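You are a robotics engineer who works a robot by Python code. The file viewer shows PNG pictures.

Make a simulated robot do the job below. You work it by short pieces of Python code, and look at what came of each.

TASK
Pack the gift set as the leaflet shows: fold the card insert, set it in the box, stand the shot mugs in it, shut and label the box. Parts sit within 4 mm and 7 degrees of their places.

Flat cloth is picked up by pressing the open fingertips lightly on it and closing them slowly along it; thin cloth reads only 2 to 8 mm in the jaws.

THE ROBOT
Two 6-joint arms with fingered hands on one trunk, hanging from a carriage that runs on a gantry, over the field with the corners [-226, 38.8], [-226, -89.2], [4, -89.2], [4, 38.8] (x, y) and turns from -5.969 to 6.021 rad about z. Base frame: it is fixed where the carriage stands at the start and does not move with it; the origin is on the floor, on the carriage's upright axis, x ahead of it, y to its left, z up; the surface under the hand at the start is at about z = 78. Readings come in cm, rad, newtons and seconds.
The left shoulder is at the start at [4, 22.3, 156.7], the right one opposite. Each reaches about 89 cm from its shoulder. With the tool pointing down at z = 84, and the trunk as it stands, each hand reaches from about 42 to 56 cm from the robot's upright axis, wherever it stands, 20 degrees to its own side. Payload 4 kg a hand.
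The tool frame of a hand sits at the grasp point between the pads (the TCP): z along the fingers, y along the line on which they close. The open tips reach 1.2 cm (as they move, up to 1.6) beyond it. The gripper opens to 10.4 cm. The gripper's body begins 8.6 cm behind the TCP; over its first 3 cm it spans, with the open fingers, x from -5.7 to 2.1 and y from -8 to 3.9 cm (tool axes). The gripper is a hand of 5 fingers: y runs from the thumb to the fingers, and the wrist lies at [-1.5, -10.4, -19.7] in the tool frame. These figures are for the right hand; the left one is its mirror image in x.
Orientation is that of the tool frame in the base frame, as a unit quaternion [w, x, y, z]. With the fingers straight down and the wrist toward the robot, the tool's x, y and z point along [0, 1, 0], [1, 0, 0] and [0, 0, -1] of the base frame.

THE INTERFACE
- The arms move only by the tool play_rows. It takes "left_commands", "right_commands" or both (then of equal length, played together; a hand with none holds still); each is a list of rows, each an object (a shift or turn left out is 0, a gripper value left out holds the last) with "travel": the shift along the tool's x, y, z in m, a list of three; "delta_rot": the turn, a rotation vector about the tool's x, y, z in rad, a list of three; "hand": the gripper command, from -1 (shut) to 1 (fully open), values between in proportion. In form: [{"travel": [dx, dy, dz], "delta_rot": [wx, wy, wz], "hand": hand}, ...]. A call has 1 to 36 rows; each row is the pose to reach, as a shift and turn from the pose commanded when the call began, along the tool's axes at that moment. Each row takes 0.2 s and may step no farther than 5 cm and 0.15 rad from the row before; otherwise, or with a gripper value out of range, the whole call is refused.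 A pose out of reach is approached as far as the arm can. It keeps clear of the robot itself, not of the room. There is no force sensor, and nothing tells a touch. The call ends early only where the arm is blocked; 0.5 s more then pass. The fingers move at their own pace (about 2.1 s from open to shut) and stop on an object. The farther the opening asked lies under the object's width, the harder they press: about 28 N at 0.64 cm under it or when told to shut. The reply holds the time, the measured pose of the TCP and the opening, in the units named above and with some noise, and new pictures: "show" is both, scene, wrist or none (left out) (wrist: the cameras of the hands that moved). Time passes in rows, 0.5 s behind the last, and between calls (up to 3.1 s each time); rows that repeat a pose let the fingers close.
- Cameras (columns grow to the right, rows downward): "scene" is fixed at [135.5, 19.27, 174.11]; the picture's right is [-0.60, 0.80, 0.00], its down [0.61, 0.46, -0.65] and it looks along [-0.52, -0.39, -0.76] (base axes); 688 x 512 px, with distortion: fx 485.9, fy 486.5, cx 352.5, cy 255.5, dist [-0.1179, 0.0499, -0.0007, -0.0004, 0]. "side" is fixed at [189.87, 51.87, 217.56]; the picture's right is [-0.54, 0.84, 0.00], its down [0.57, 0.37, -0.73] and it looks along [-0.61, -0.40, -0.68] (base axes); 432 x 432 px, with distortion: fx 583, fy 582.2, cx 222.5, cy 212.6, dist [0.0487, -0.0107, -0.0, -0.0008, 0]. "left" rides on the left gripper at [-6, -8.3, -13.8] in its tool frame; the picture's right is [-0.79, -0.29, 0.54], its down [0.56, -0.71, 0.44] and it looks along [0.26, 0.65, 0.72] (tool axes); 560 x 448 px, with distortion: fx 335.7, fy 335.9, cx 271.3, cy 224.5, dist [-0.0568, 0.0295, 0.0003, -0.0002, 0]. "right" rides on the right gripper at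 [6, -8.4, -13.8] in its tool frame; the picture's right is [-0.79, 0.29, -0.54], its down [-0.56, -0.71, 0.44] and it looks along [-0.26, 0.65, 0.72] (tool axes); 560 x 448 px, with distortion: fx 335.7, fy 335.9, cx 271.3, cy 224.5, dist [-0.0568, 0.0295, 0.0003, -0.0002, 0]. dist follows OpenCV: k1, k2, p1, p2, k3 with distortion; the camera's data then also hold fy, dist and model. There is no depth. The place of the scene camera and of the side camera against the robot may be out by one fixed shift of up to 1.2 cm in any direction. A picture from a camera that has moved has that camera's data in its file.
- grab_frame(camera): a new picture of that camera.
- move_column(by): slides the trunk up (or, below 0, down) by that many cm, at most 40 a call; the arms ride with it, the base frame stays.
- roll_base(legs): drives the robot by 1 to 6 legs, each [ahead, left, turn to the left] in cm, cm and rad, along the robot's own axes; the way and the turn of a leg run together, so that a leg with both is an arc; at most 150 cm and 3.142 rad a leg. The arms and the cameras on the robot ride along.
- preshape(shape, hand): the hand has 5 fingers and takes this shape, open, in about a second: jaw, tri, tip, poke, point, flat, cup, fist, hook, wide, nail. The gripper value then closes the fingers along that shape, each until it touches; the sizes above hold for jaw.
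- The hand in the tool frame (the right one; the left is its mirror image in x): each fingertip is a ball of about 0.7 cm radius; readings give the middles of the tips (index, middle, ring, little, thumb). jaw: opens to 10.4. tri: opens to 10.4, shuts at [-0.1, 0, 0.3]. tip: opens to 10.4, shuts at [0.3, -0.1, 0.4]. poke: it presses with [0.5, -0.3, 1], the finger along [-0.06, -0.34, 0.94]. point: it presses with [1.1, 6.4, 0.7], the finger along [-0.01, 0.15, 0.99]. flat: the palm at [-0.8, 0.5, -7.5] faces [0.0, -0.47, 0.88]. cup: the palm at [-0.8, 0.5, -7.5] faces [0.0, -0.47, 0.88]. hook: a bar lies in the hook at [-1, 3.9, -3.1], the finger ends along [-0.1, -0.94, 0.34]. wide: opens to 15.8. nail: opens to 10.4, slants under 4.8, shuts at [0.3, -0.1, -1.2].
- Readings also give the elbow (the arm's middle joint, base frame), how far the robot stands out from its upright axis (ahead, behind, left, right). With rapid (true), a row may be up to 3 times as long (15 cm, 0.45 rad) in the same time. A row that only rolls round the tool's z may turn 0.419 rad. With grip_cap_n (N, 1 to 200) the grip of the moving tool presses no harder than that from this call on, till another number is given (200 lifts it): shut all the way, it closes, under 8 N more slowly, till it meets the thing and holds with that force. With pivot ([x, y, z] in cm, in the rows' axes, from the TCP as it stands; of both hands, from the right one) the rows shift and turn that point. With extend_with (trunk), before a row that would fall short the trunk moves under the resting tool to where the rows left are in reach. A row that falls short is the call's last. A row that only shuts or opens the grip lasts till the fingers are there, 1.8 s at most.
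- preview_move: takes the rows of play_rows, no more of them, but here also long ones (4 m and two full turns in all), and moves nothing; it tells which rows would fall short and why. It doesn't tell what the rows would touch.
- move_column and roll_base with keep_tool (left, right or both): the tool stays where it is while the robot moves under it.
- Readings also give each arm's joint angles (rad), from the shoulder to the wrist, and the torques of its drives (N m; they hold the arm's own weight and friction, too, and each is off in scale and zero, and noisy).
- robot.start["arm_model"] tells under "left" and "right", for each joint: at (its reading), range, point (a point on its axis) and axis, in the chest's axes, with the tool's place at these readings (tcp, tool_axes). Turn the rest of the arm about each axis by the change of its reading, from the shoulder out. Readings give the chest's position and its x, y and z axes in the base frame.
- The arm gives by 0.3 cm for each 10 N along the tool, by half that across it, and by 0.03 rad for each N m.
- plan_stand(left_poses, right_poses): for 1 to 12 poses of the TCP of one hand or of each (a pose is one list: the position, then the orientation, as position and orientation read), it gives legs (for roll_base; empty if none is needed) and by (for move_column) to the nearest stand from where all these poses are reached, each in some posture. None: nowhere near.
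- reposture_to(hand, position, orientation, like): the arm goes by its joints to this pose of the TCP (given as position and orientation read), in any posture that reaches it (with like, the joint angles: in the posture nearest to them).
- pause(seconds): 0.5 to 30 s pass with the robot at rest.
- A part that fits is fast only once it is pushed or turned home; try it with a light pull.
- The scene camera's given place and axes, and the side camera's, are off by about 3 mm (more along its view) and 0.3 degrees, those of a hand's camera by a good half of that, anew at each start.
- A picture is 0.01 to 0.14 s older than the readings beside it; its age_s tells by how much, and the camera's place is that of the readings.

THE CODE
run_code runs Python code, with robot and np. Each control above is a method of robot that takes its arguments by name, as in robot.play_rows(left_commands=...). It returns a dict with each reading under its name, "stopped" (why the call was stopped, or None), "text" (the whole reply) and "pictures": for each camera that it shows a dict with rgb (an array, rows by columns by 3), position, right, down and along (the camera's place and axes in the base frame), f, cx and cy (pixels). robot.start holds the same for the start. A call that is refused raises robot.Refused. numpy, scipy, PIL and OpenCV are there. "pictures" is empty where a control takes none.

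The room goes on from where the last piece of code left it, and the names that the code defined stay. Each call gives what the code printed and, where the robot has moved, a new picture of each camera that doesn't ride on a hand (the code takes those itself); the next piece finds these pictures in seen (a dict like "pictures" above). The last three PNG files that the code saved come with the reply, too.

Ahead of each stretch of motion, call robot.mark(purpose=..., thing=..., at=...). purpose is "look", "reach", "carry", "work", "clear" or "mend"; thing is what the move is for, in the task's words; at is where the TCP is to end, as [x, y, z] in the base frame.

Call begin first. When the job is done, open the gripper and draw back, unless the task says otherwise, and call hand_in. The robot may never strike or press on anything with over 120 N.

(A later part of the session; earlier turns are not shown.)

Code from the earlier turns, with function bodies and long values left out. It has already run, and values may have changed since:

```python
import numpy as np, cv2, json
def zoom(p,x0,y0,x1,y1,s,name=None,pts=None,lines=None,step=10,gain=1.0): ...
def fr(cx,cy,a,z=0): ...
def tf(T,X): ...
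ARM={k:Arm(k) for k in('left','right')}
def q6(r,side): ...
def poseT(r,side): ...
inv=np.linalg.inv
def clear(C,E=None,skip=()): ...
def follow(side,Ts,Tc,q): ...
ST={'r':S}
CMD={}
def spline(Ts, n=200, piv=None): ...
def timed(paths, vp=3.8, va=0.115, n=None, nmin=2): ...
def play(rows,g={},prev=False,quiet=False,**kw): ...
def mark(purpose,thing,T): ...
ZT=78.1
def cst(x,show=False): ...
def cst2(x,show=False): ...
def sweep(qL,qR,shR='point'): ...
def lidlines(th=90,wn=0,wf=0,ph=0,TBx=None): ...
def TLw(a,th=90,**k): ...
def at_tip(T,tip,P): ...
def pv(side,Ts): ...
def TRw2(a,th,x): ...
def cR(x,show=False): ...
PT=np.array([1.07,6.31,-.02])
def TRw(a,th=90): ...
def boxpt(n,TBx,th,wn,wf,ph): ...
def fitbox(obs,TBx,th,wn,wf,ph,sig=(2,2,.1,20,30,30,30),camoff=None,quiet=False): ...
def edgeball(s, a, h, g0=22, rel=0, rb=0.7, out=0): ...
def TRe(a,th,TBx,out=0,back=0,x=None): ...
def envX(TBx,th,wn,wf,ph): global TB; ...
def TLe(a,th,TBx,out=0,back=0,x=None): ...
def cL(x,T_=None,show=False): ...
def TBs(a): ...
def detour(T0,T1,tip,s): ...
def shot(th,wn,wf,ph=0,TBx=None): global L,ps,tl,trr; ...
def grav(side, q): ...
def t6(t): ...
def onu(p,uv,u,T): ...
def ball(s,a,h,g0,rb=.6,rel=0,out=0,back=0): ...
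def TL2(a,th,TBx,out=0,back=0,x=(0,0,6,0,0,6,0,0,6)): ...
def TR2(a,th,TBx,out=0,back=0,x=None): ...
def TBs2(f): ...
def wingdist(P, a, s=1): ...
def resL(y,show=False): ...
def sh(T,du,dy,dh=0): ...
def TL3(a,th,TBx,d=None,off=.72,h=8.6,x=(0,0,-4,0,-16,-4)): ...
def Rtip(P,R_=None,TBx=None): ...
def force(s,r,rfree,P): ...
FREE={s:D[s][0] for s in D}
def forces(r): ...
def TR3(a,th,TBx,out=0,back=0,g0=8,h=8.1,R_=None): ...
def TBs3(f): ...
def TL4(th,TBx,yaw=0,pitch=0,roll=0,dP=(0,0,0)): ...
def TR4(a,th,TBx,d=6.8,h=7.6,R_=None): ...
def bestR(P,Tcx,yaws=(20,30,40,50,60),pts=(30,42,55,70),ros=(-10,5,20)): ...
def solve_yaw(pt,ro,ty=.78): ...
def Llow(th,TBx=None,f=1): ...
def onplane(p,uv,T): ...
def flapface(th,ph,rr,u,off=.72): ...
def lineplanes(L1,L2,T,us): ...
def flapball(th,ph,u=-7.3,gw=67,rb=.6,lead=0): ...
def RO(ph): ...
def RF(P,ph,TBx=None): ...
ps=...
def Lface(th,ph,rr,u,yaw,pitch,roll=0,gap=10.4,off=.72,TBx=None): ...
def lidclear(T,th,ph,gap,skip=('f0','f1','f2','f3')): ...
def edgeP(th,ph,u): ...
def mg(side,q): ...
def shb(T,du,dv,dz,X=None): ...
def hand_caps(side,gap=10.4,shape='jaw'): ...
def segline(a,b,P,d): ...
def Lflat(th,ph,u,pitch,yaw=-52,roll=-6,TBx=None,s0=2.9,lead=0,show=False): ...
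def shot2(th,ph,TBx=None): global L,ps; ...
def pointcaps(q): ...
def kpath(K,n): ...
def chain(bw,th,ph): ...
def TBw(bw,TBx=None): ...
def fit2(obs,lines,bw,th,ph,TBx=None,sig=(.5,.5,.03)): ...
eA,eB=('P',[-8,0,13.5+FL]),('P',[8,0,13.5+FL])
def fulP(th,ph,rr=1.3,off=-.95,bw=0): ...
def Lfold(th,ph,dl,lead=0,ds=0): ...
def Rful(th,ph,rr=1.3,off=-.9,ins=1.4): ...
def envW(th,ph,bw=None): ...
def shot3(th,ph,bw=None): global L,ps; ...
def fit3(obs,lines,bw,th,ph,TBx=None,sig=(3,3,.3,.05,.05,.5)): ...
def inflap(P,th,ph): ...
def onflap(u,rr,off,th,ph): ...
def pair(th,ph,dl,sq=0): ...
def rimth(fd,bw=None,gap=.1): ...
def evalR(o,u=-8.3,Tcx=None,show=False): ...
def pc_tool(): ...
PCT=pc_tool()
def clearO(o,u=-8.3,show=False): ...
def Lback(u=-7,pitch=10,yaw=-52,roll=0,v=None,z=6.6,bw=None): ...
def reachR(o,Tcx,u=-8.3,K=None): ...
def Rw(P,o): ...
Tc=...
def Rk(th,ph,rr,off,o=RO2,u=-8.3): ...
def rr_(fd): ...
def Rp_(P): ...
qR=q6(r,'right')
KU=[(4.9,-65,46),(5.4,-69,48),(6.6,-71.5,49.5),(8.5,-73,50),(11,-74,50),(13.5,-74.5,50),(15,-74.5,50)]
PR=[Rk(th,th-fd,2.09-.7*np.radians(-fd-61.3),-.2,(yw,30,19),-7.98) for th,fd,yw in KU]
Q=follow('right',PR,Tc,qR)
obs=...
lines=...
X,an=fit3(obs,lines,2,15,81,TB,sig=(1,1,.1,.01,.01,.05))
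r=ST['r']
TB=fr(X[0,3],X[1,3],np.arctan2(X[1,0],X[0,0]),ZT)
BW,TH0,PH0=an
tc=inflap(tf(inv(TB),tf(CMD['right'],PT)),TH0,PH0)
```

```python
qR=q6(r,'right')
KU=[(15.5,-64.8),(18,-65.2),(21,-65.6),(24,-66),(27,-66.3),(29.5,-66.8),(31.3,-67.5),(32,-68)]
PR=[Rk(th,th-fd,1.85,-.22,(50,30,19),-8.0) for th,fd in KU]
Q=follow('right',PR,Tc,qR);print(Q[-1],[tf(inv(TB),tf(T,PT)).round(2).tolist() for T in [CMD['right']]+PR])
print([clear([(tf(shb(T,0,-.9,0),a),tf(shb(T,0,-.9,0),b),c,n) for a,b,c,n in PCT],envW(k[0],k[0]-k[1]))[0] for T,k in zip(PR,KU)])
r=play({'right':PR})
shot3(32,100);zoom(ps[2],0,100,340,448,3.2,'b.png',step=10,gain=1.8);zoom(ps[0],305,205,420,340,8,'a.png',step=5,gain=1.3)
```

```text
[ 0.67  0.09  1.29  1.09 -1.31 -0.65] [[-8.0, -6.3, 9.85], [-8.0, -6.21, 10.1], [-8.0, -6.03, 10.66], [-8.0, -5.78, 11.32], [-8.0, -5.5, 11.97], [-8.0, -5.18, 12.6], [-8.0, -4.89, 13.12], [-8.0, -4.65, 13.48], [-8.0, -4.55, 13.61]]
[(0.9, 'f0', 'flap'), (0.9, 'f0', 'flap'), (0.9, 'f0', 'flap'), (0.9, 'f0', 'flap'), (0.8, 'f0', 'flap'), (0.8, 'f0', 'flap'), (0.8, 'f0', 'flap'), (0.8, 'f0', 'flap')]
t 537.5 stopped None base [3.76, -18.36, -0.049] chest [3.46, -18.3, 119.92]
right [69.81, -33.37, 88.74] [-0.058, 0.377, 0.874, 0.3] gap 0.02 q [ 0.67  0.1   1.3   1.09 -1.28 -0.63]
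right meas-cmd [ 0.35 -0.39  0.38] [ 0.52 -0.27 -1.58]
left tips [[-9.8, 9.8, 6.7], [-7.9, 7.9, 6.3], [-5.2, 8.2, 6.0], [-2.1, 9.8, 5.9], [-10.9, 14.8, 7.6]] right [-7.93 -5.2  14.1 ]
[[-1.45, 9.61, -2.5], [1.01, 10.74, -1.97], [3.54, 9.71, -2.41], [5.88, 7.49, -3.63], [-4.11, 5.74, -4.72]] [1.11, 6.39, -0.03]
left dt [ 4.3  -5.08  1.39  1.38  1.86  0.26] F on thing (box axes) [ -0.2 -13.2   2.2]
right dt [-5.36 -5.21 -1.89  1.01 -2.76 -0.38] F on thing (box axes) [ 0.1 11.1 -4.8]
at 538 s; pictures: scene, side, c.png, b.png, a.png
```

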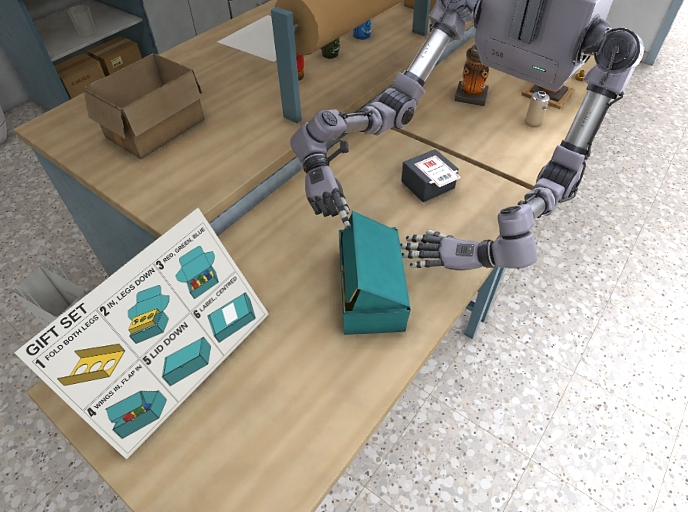

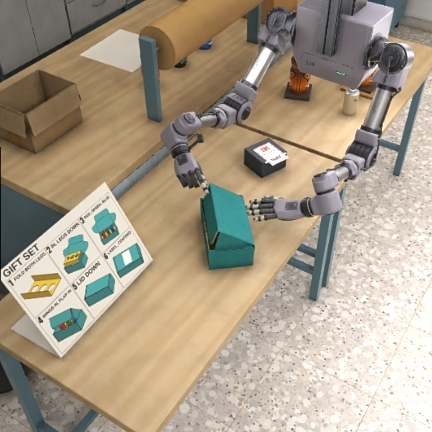

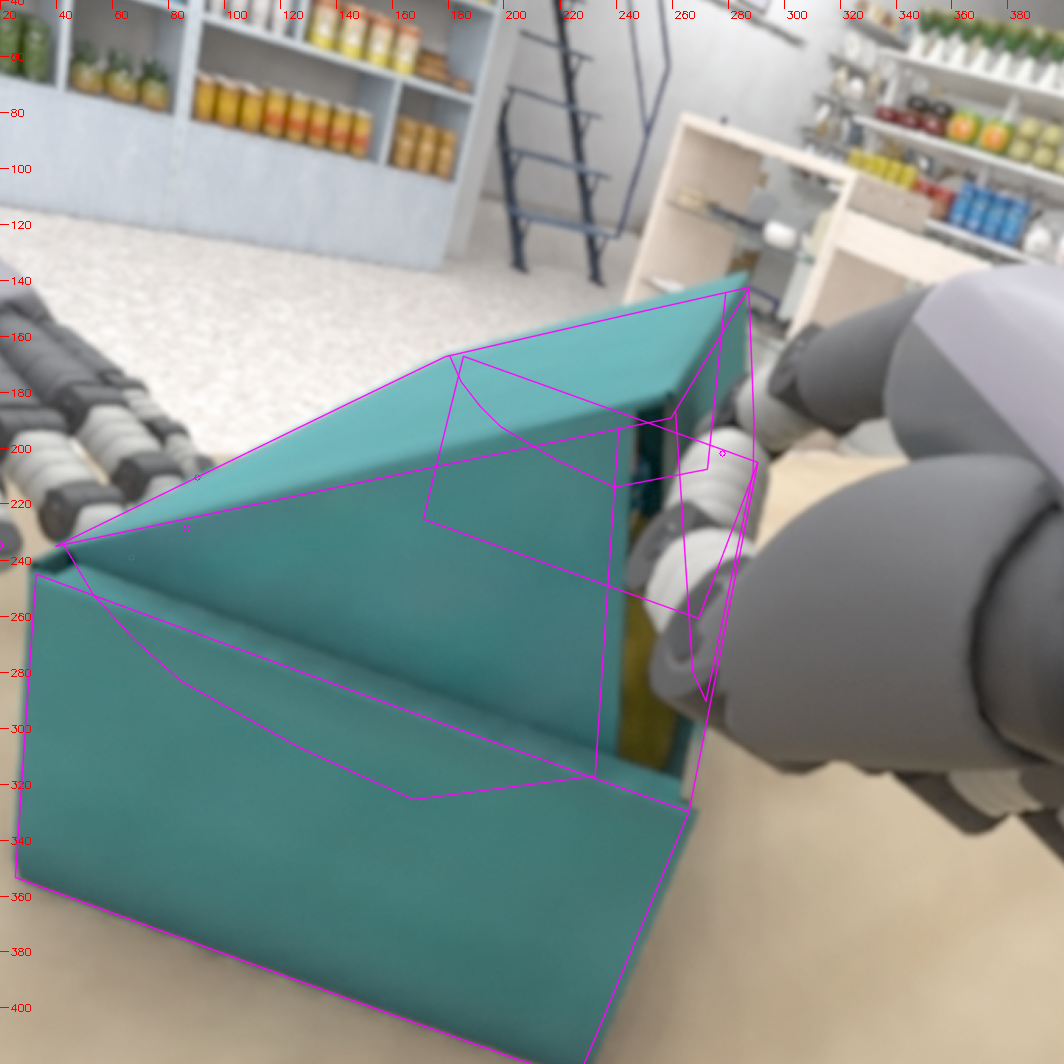

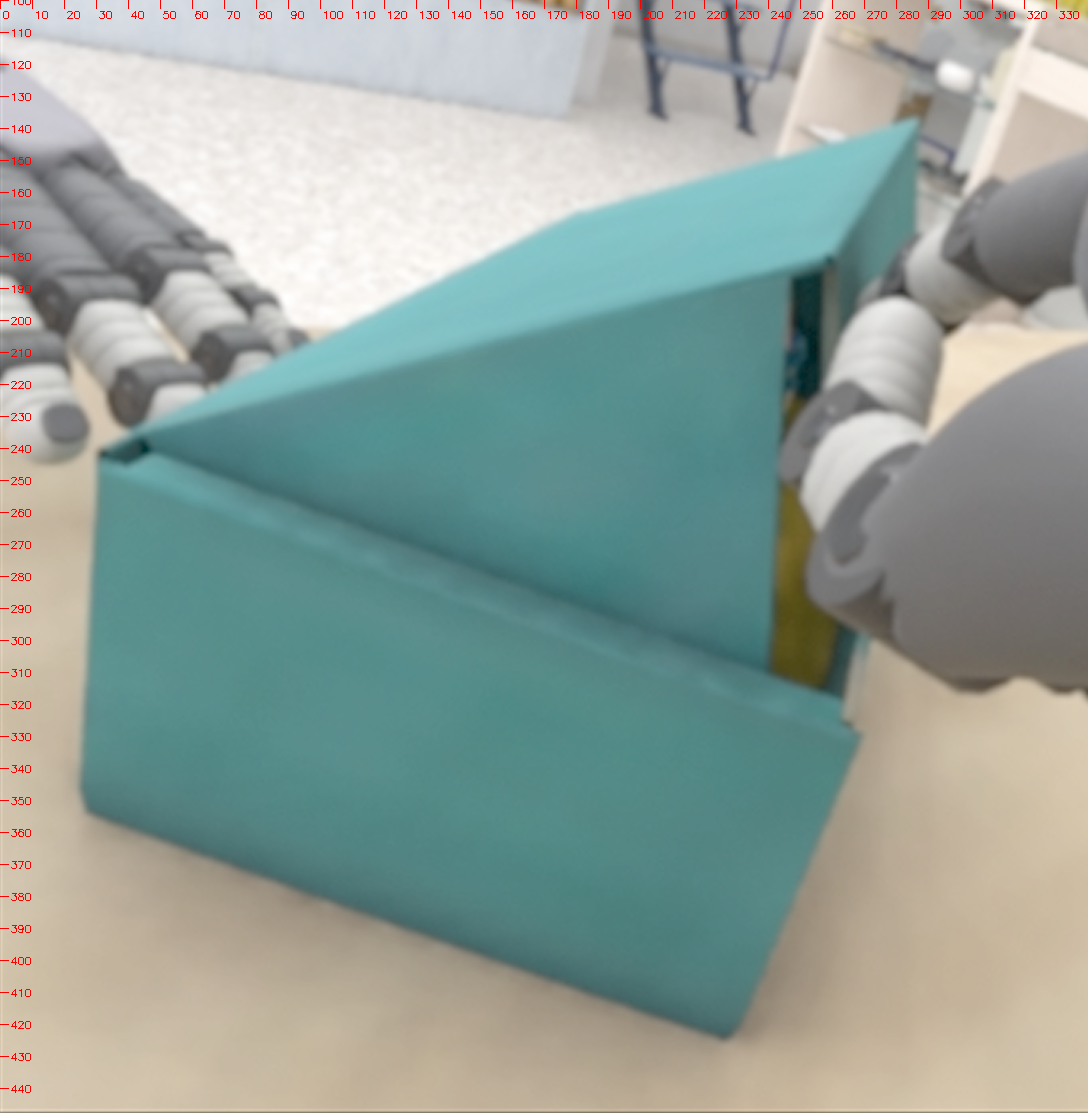

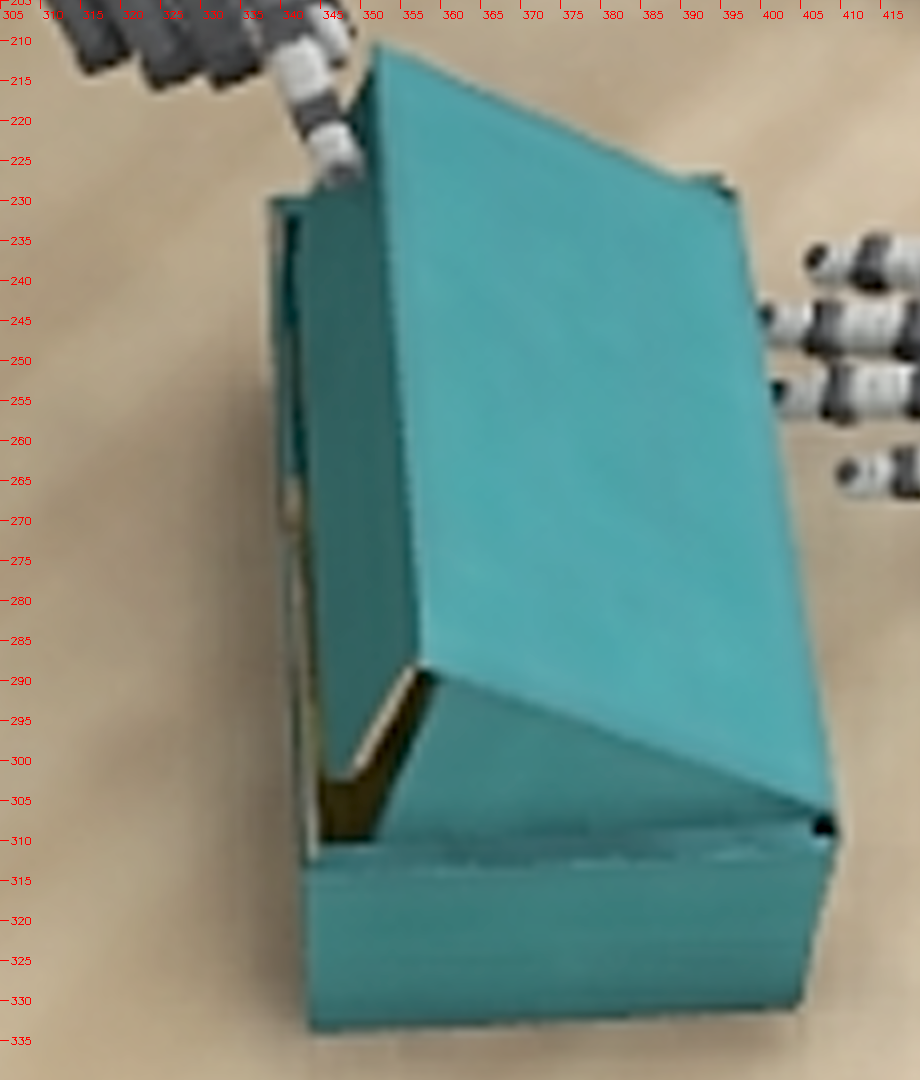

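```python
obs=[(ps[0],('B',[12.35,-6.95,0]),(343.7,334)),(ps[0],('B',[12.35,6.95,0]),(405.2,331)),(ps[0],('B',[12.35,-6.95,8.23]),(342.8,313.6)),(ps[0],('B',[-12.35,-6.95,8.23]),(338.5,229.5)),(ps[0],('L',[11.28,0,13.5]),(357.5,288.2)),(ps[0],('L',[-11.28,0,13.5]),(351.9,210.3)),(ps[0],('L',[11.28,0,0]),(409,306.3)),(ps[0],('L',[12.35,0,0]),(409.8,310)),
(ps[2],('B',[-12.35,-6.95,0]),(228.5,425)),(ps[2],('B',[-12.35,6.95,0]),(26.5,353.5)),(ps[2],('B',[-12.35,-6.95,8.23]),(269.3,329)),(ps[2],('L',[-12.35,0,0]),(30.5,241.5)),(ps[2],('L',[-11.28,0,13.5]),(258,181.5)),(ps[2],('L',[11.28,0,13.5]),(286.5,136.5)),(ps[2],('L',[11.28,0,0]),(179,167))]
lines=[(ps[0],eA,eB,(345.3,292)),(ps[0],eA,eB,(342.6,255)),(ps[0],('P',[10.7,0,13.5]),('P',[10.7,0,19]),(350,299.5)),(ps[2],('P',[10.7,0,13.5]),('P',[10.7,0,19]),(286.3,167))]
X,an=fit3(obs,lines,3.4,33.5,106,TB,sig=(1,1,.1,.01,.01,.05))
r=ST['r'];TB=fr(X[0,3],X[1,3],np.arctan2(X[1,0],X[0,0]),ZT);BW,TH0,PH0=an
tc=inflap(tf(inv(TB),tf(CMD['right'],PT)),TH0,PH0)
print('tip',inflap(tf(inv(TB),tf(poseT(r,'right'),np.array(r['right_fingertips'][0]))),TH0,PH0),'cmd',tc)
for th in(33,31,29,26,22,18):print(th,[chain(BW,th,th-fd)[2].round(2).tolist() for fd in(-72,-76,-80,-84)])
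```

```text
res [-0.   0.2 -1.1 -0.3  0.7  0.7 -0.2  0.5  0.7 -0.6 -1.1 -0.5  0.3  0.   0.   0.9 -0.2 -0.3  0.6 -0.  -0.8  0.1 -2.4  0.6  1.1 -1.1  0.4  1.5 -0.
 -0.3 -0.2  0.6 -0.7 -0. ] 
d [ 0.   -0.02] [ 0.3 -0.  -0.1] bw,th,ph [  3.3  34.1 104.8] chain [[7.37, 8.26], [-3.81, 15.82], [-6.24, 8.89]] 
corner z NF NB FF FB [ 0.   -0.    0.02  0.02] from start [-3.6   3.05] 40.4
tip [-7.96  2.06  0.68] cmd [-8.03  2.31 -0.09]
33 [[-6.22, 8.62], [-5.73, 8.48], [-5.23, 8.37], [-4.72, 8.3]]
31 [[-6.47, 8.22], [-5.98, 8.08], [-5.48, 7.97], [-4.97, 7.9]]
29 [[-6.71, 7.81], [-6.21, 7.67], [-5.71, 7.56], [-5.2, 7.49]]
26 [[-7.03, 7.18], [-6.54, 7.04], [-6.04, 6.94], [-5.53, 6.86]]
22 [[-7.42, 6.32], [-6.92, 6.18], [-6.42, 6.08], [-5.91, 6.0]]
18 [[-7.74, 5.44], [-7.25, 5.3], [-6.74, 5.19], [-6.24, 5.12]]
at 538 s; pictures: none, as the robot has not moved
```

```python
qR=q6(r,'right')
KU=[(33.6,-73.5,2.3),(32.5,-75.5,2.3),(31,-76.5,2.35),(29,-77,2.4),(27,-77.3,2.4),(25.3,-77.5,2.4),(24.7,-77.5,2.4)]
PR=[Rk(th,th-fd,rr,-.12,(50,30,19),-8.03) for th,fd,rr in KU]
Q=follow('right',PR,Tc,qR);print(Q[-1],[tf(inv(TB),tf(T,PT)).round(2).tolist() for T in [CMD['right']]+PR])
r=play({'right':PR})
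shot3(25,102.5);zoom(ps[2],0,100,340,448,3.2,'b.png',step=10,gain=1.8);zoom(ps[0],305,205,420,340,8,'a.png',step=5,gain=1.3)
```

```text
[ 0.69  0.1   1.2   1.12 -1.28 -0.72] [[-8.03, -4.48, 13.61], [-8.03, -4.41, 13.49], [-8.03, -4.47, 13.25], [-8.03, -4.63, 12.9], [-8.03, -4.86, 12.44], [-8.03, -5.07, 12.02], [-8.03, -5.24, 11.66], [-8.03, -5.29, 11.53]]
t 539.5 stopped None base [3.75, -18.36, -0.049] chest [3.43, -18.32, 119.92]
right [70.13, -33.8, 86.36] [-0.06, 0.373, 0.877, 0.296] gap 9.62 q [ 0.69  0.1   1.2   1.12 -1.27 -0.72]
right meas-cmd [ 0.15 -0.2   0.08] [ 0.13 -0.06 -0.96]
left tips [[-9.8, 9.8, 6.6], [-7.9, 8.0, 6.5], [-5.2, 8.1, 5.8], [-2.2, 9.7, 5.8], [-10.9, 14.8, 7.5]] right [-8.59 -5.54 11.06]
[[-1.45, 9.61, -2.5], [0.97, 10.76, -2.37], [3.54, 9.71, -2.41], [5.88, 7.49, -3.63], [-4.11, 5.74, -4.72]] [1.05, 5.56, 0.22]
left dt [ 3.49 -3.59  0.94  0.79  1.17  0.2 ] F on thing (box axes) [-0.  -8.5  1.4]
right dt [-1.73 -2.43 -0.66  0.49 -1.18 -0.13] F on thing (box axes) [-0.4  4.9 -1.3]
at 540 s; pictures: scene, side, c.png, b.png, a.png
```

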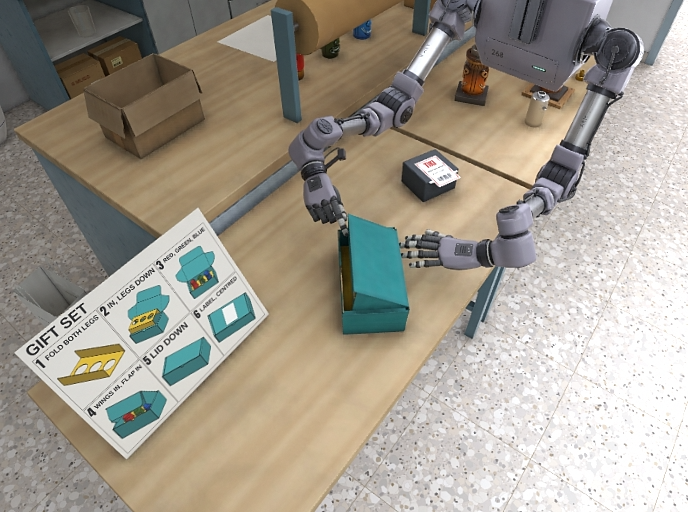

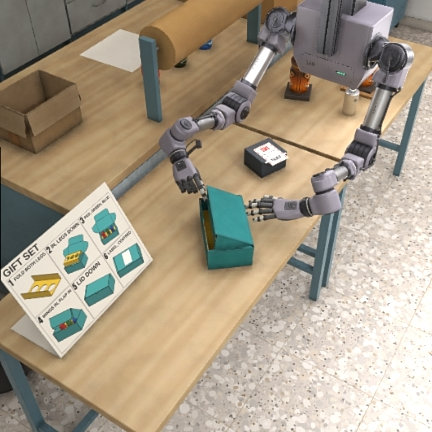

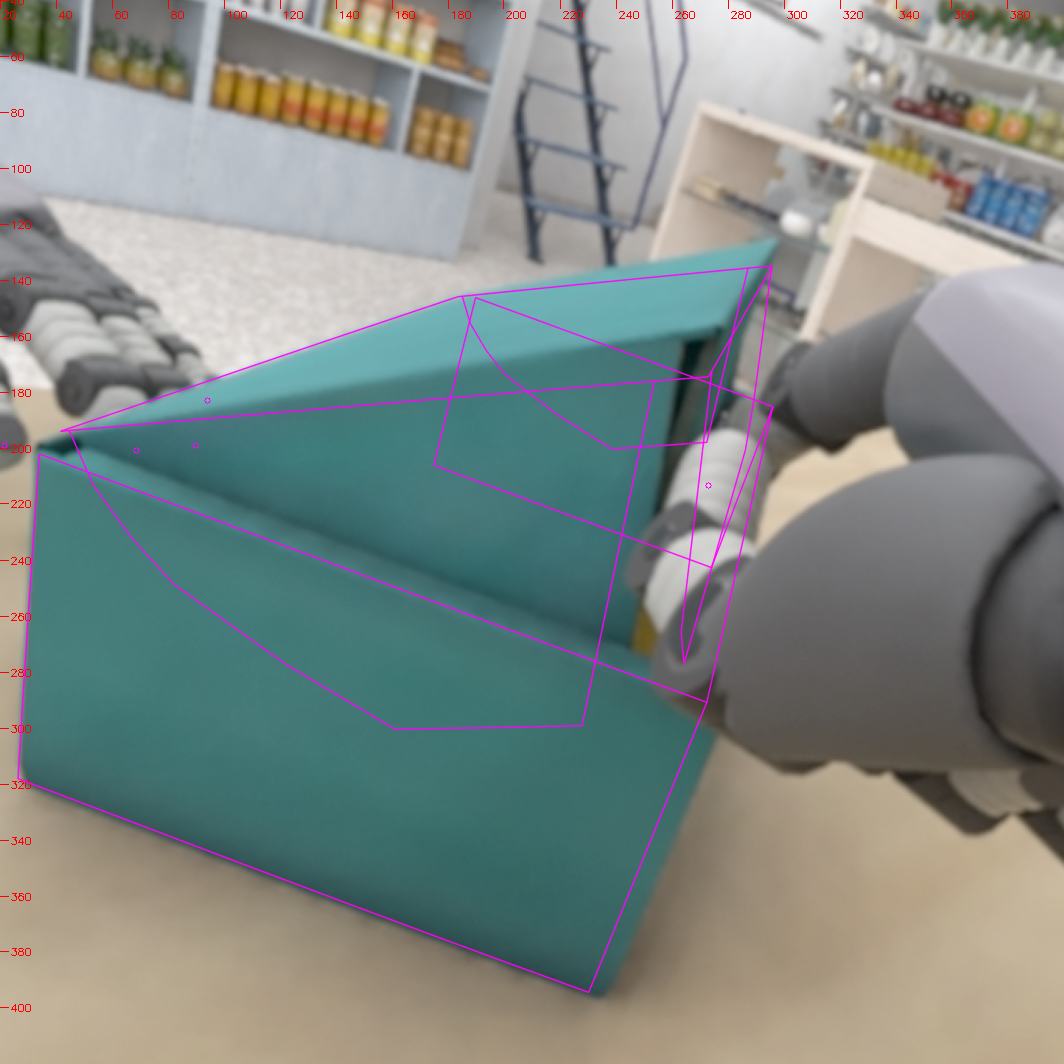

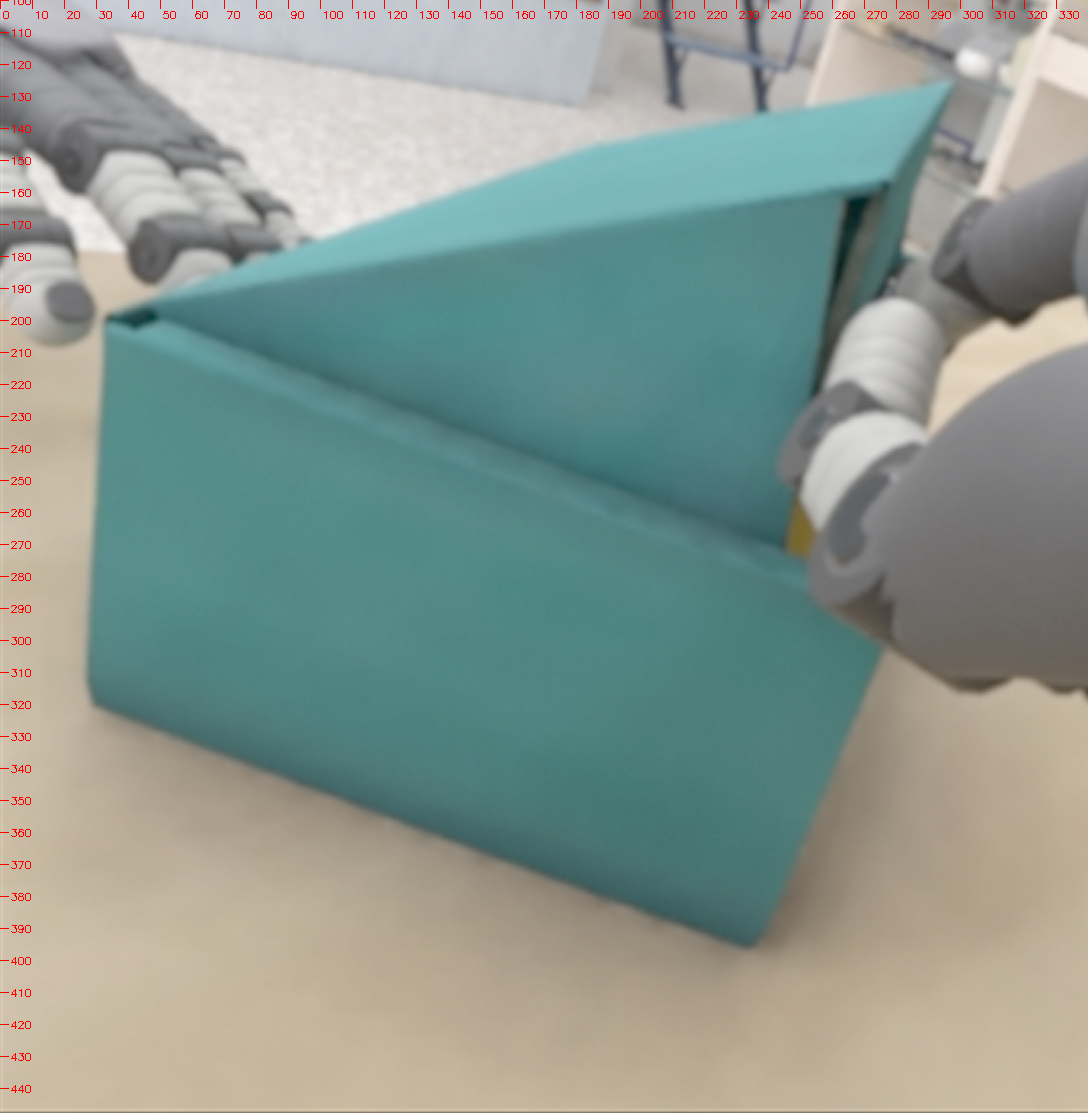

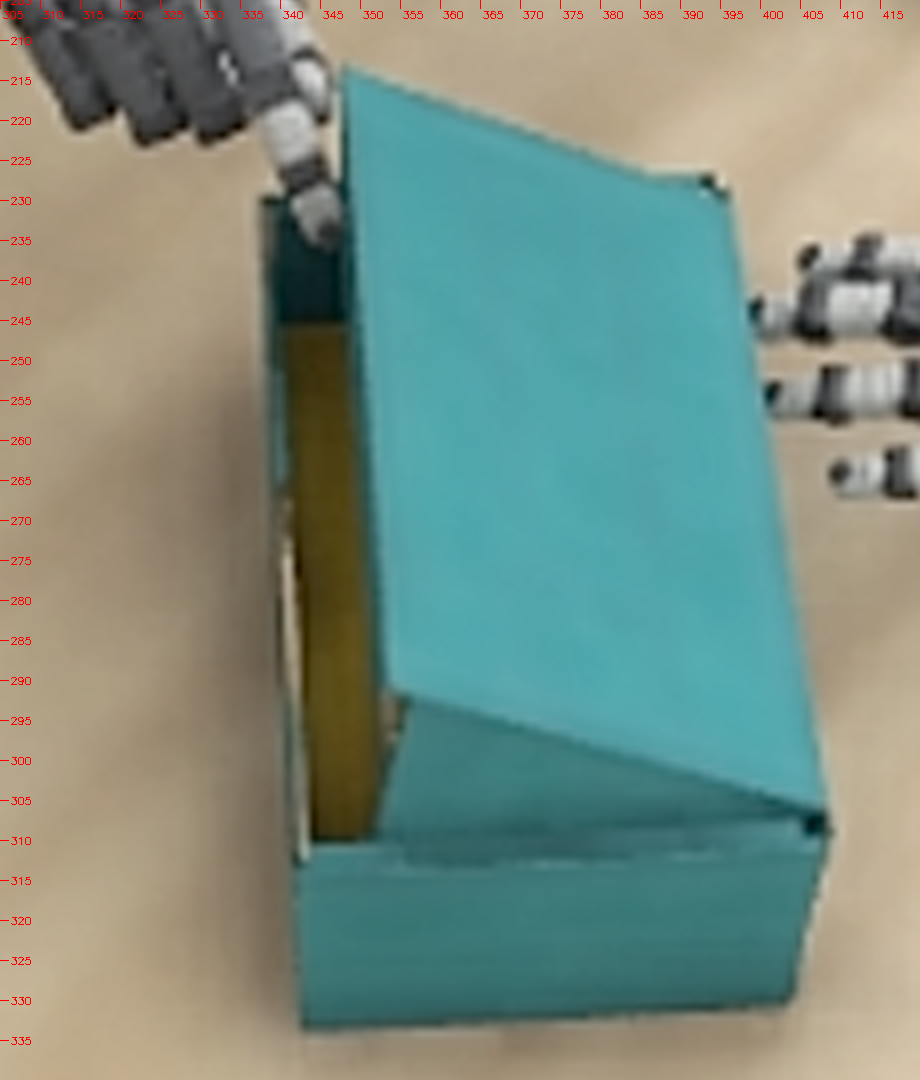

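```python
r=ST['r'];qR=q6(r,'right');TB=shb(TB,0,-.2,0);BW=3.3
def onlid(u,h,off,th,bw=None):
    H=chain(BW if bw is None else bw,th,0)[0];t=np.radians(th);return np.r_[u,H+h*np.array([-np.cos(t),np.sin(t)])+off*np.array([np.sin(t),np.cos(t)])]
p0=tf(inv(TB),tf(CMD['right'],PT));print(p0);o1=(50,30,19);o2=(46,33,14)
P1=[Rw(p0+d,o1) for d in[(0,-.35,-.15),(0,-.8,-.5),(0,-1.3,-.95),(0,-1.8,-1.1)]]
Rhov=Rw(onlid(-7,11.3,1.7,28),o2)
P2=timed({'right':spline([P1[-1],Rw([-8,-7.6,11.2],o1),Rw([-7.8,-7.2,14.2],(49,31,18)),Rw([-7.4,-4.8,16.5],(47,32,16)),Rhov],80,PT)},1.9,.06)['right']
PR=P1+P2;Q=follow('right',PR,Tc,qR);E=envW(27.5,101)
for T,q in zip(PR,Q):print(tf(inv(TB),tf(T,PT)).round(1),q.round(2),clear(pointcaps(q),E)[:2])
```

```text
[-8.03 -5.09 11.53]
[-8.  -5.4 11.4] [ 0.7   0.1   1.18  1.13 -1.28 -0.73] [(-0.7, 'f0', 'flap'), (0.9, 'th', 'wingN0')]
[-8.  -5.9 11. ] [ 0.71  0.11  1.15  1.14 -1.27 -0.76] [(-0.6, 'f0', 'flap'), (1.1, 'th', 'wingN0')]
[-8.  -6.4 10.6] [ 0.73  0.12  1.1   1.15 -1.26 -0.78] [(-0.2, 'f0', 'flap'), (1.3, 'th', 'wingN0')]
[-8.  -6.9 10.4] [ 0.74  0.12  1.07  1.16 -1.26 -0.8 ] [(0.2, 'f0', 'flap'), (1.5, 'f0', 'front')]
[-8.  -7.4 10.8] [ 0.76  0.13  1.05  1.17 -1.26 -0.81] [(0.8, 'f0', 'flap'), (1.9, 'f0', 'front')]
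[-8.  -7.5 12.2] [ 0.76  0.13  1.09  1.16 -1.27 -0.77] [(1.4, 'f0', 'flap'), (2.7, 'th', 'lid')]
[-7.8 -7.2 14. ] [ 0.74  0.12  1.18  1.13 -1.27 -0.71] [(1.6, 'f0', 'flap'), (1.9, 'f0', 'lid')]
[-7.6 -6.4 15.5] [ 0.7   0.1   1.28  1.09 -1.27 -0.65] [(1.3, 'f0', 'flap'), (1.4, 'f0', 'lid')]
[-7.4 -5.  16.5] [ 0.66  0.08  1.39  1.03 -1.27 -0.59] [(1.2, 'f0', 'lid'), (1.3, 'f0', 'flap')]
[-7.2 -3.3 16.2] [ 0.61  0.04  1.46  0.98 -1.25 -0.58] [(1.0, 'fc', 'lid'), (1.2, 'fc', 'flap')]
[-7.  -2.2 15.4] [ 0.57  0.01  1.5   0.95 -1.24 -0.59] [(-0.2, 'fc', 'lid'), (0.2, 'fc', 'flap')]
[-7.  -1.8 15.1] [ 0.56  0.    1.5   0.94 -1.23 -0.6 ] [(-0.5, 'fc', 'lid'), (-0.1, 'fc', 'flap')]
at 540 s; pictures: none, as the robot has not moved
```

```python
out=[];EE={th:envW(th,th+(74 if th>20 else 84 if th>5 else 88)) for th in(28,14,0)}
for u in(-6,-8):
 for yw in(40,48):
  for pt in(22,30):
    for ro in(-12,-4,5):
        cl=(9,);m=9
        for th in EE:
            T=Rw(onlid(u,11.8,.6,th),(yw,pt,ro));q,e=ARM['right'].ik(inv(Tc)@T,qR);m=min(m,mg('right',q) if e<.05 else -1)
            cl=min(cl,clear([(tf(T,a),tf(T,b),c,n) for a,b,c,n in PCT],EE[th])[0])
        out.append((cl,round(m,2),u,(yw,pt,ro)))
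for o in sorted(out)[::-1][:12]:print(o)
```

```text
((0.8, 'fc', 'lid'), 0.31, -8, (48, 22, -12))
((0.8, 'fc', 'lid'), 0.07, -8, (40, 22, -12))
((0.6, 'fc', 'lid'), 0.34, -8, (48, 22, -4))
((0.6, 'fc', 'lid'), 0.21, -8, (40, 22, -4))
((0.5, 'fc', 'front'), 0.38, -8, (48, 22, 5))
((0.3, 'th', 'wallN'), 0.36, -8, (48, 30, -12))
((0.3, 'th', 'wallN'), 0.24, -8, (40, 30, -12))
((0.3, 'fc', 'lid'), 0.32, -8, (40, 22, 5))
((0.3, 'fc', 'flap'), 0.23, -6, (48, 22, -12))
((0.2, 'fc', 'lid'), 0.31, -8, (40, 30, -4))
((0.2, 'fc', 'front'), 0.39, -8, (48, 30, -4))
((0.2, 'fc', 'flap'), 0.31, -6, (48, 22, -4))
at 540 s; pictures: none, as the robot has not moved
```

```python
o2=(50,18,-6)
for th in EE:
    T=Rw(onlid(-7.5,11.8,.6,th),o2);q,e=ARM['right'].ik(inv(Tc)@T,qR);print(th,round(e,2),q.round(2),clear([(tf(T,a),tf(T,b),c,n) for a,b,c,n in PCT],EE[th])[0])
Rhov=Rw(onlid(-7.5,11.8,1.7,28),o2)
P2=timed({'right':spline([P1[-1],Rw([-8,-7.6,11.2],o1),Rw([-7.9,-7.2,14.2],(50,26,12)),Rw([-7.7,-4.9,16.6],(50,21,1)),Rhov],80,PT)},1.9,.08)['right']
PR=P1+P2;Q=follow('right',PR,Tc,qR)
cl=[clear(pointcaps(q),E)[0] for q in Q[4:]];print(len(PR),cl,Q[:,1].min())
if min(cl)[0]>.6 and Q[:,1].min()>-.16:
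    mark('reach','box lid',Rhov)
    r=play({'right':PR});FREE['right']=(q6(r,'right'),r['right_joint torques'])
    shot3(26,102);zoom(ps[2],0,60,340,448,2.8,'b.png',step=10,gain=1.8);zoom(ps[0],305,185,420,340,7,'a.png',step=5,gain=1.3)
```

```text
28 0.0 [ 0.66 -0.08  1.51  0.59 -1.44 -0.8 ] (0.8, 'fc', 'lid')
14 0.0 [ 0.65 -0.06  1.43  0.62 -1.37 -0.85] (1.1, 'fc', 'lid')
0 0.0 [ 0.64 -0.05  1.36  0.64 -1.31 -0.9 ] (1.0, 'fc', 'front')
13 [(0.8, 'f0', 'flap'), (1.4, 'f0', 'flap'), (1.6, 'f0', 'flap'), (1.5, 'f0', 'flap'), (1.3, 'f0', 'flap'), (1.4, 'f0', 'flap'), (1.2, 'f0', 'lid'), (1.1, 'f0', 'lid'), (1.0, 'f0', 'lid')] -0.09546373444550471
t 542.7 stopped None base [3.76, -18.36, -0.049] chest [3.47, -18.34, 119.92]
right [69.18, -32.39, 91.43] [0.103, 0.331, 0.929, 0.128] gap 9.62 q [ 0.66 -0.09  1.53  0.57 -1.46 -0.79]
right meas-cmd [-0.   -0.06 -0.12] [-0.13 -0.05 -0.2 ]
left tips [[-9.8, 9.5, 6.8], [-7.9, 7.7, 6.4], [-5.2, 7.9, 6.1], [-2.2, 9.5, 6.1], [-10.9, 14.5, 7.8]] right [-7.48 -2.24 15.11]
[[-1.45, 9.61, -2.5], [0.96, 10.62, -1.93], [3.54, 9.71, -2.41], [5.88, 7.49, -3.63], [-4.11, 5.74, -4.72]] [1.13, 6.35, 0.05]
left dt [-0.38 -0.61  0.11  0.03 -0.01  0.02] F on thing (box axes) [-0.3 -0.9 -0.4]
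right dt [0. 0. 0. 0. 0. 0.] F on thing (box axes) [0. 0. 0.]
at 543 s; pictures: scene, side, c.png, b.png, a.png
```

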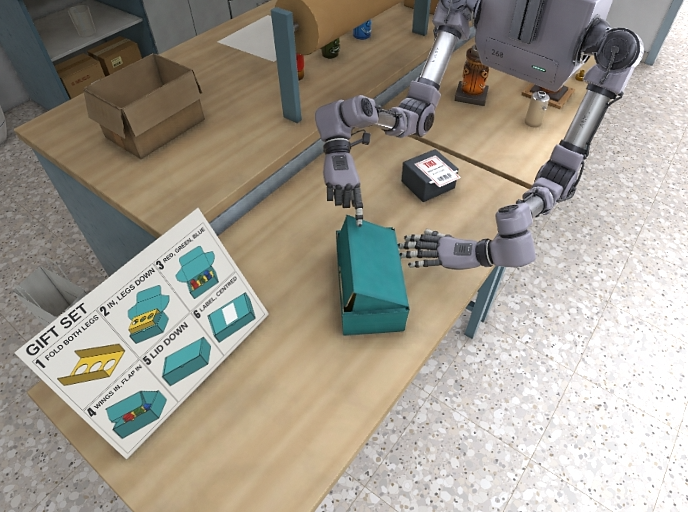

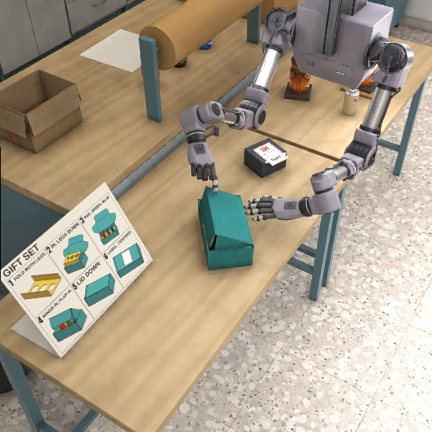

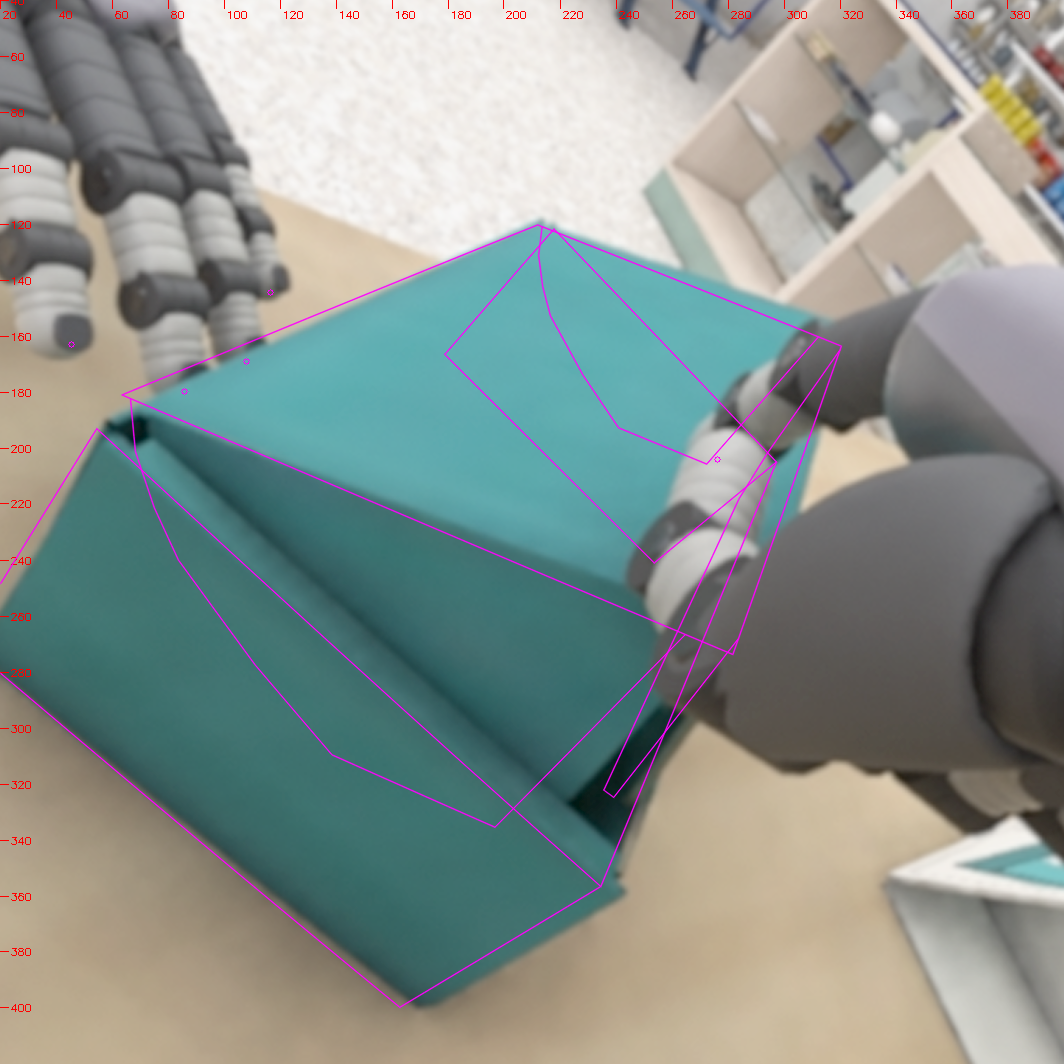

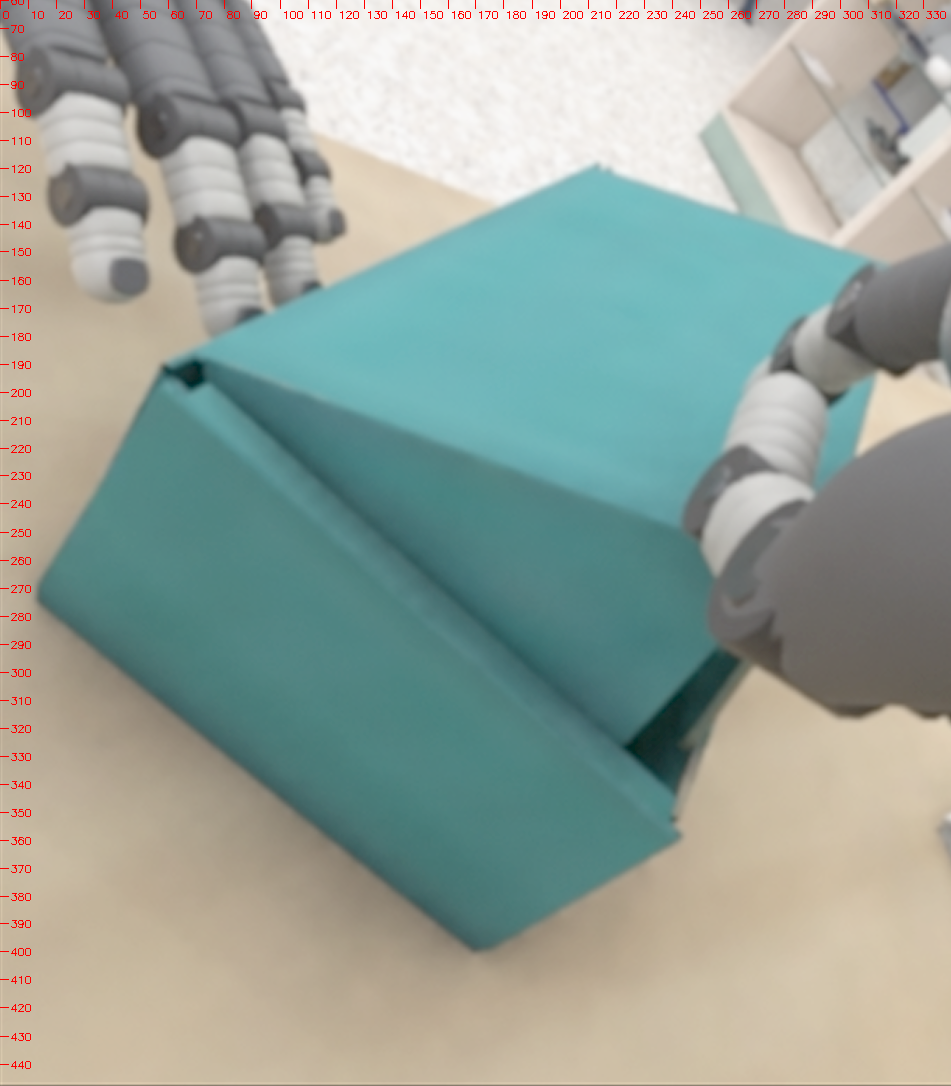

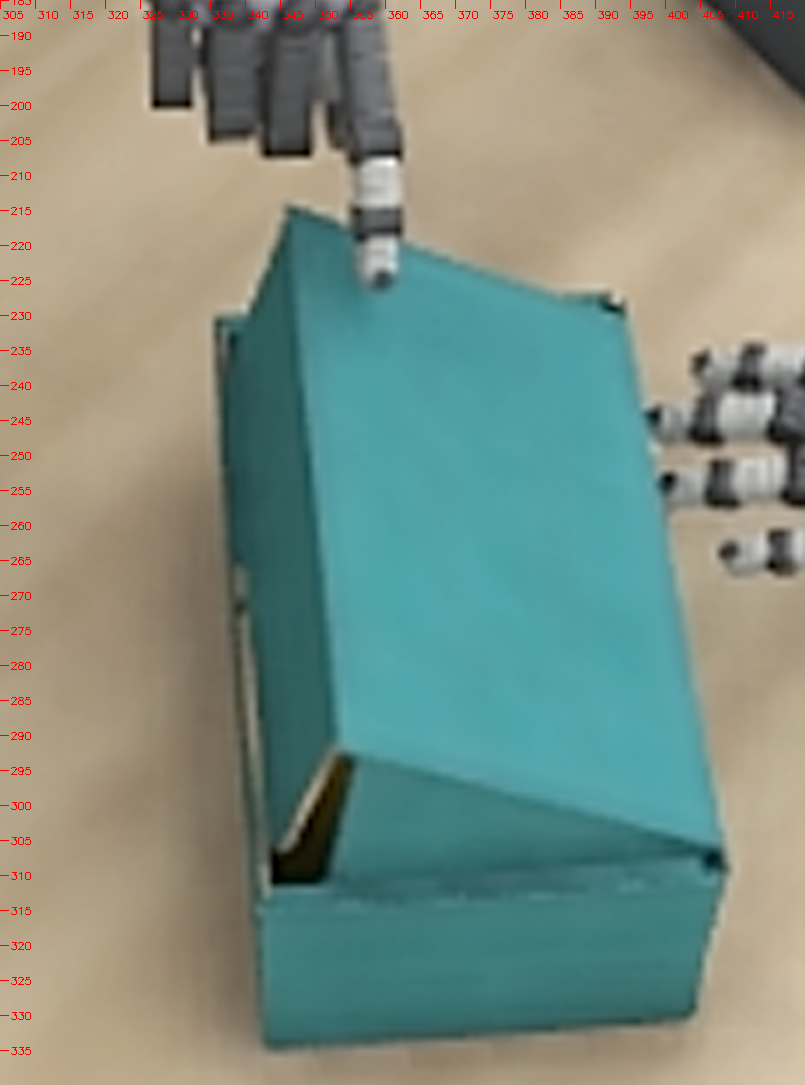

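```python
TB=shb(TB,0,-.25,0);qR=q6(ST['r'],'right');print(tf(inv(TB),tf(CMD['right'],PT)),onlid(-7.5,11.7,1.9,27))
PR=[Rw(onlid(-7.5,11.7,off,th),o2) for th,off in[(27,1.3),(26.5,.6),(23,.5),(19.5,.5),(16.5,.5),(14.5,.5)]]
mark('work','box lid',Rw(onlid(-7.5,11.7,.5,0),o2))
r=play({'right':PR})
shot3(14.5,97);zoom(ps[0],305,195,420,340,7,'b.png',step=5,gain=1.3)
```

```text
[-7.5  -1.99 15.3 ] [-7.5  -2.19 15.26]
t 544.2 stopped None base [3.75, -18.36, -0.049] chest [3.46, -18.33, 119.92]
right [70.35, -33.75, 88.11] [0.104, 0.33, 0.929, 0.13] gap 0.0 q [ 0.66 -0.05  1.43  0.62 -1.36 -0.85]
right meas-cmd [-0.02 -0.02  0.19] [ 0.03 -0.25 -0.08]
left tips [[-9.8, 9.8, 6.8], [-7.9, 8.0, 6.4], [-5.2, 8.1, 6.1], [-2.1, 9.8, 6.1], [-10.9, 14.8, 7.8]] right [-7.53 -3.71 11.9 ]
[[-1.45, 9.61, -2.5], [0.96, 10.62, -1.93], [3.54, 9.71, -2.41], [5.88, 7.49, -3.63], [-4.11, 5.74, -4.72]] [1.19, 6.35, -0.05]
left dt [ 0.19 -0.54 -0.24  0.02 -0.04  0.02] F on thing (box axes) [-0.4 -1.1 -0.6]
right dt [-1.45  1.78 -1.43 -0.48 -0.07 -0.05] F on thing (box axes) [ 1.  -1.5 -2.9]
at 544 s; pictures: scene, side, a.png, c.png, b.png
```

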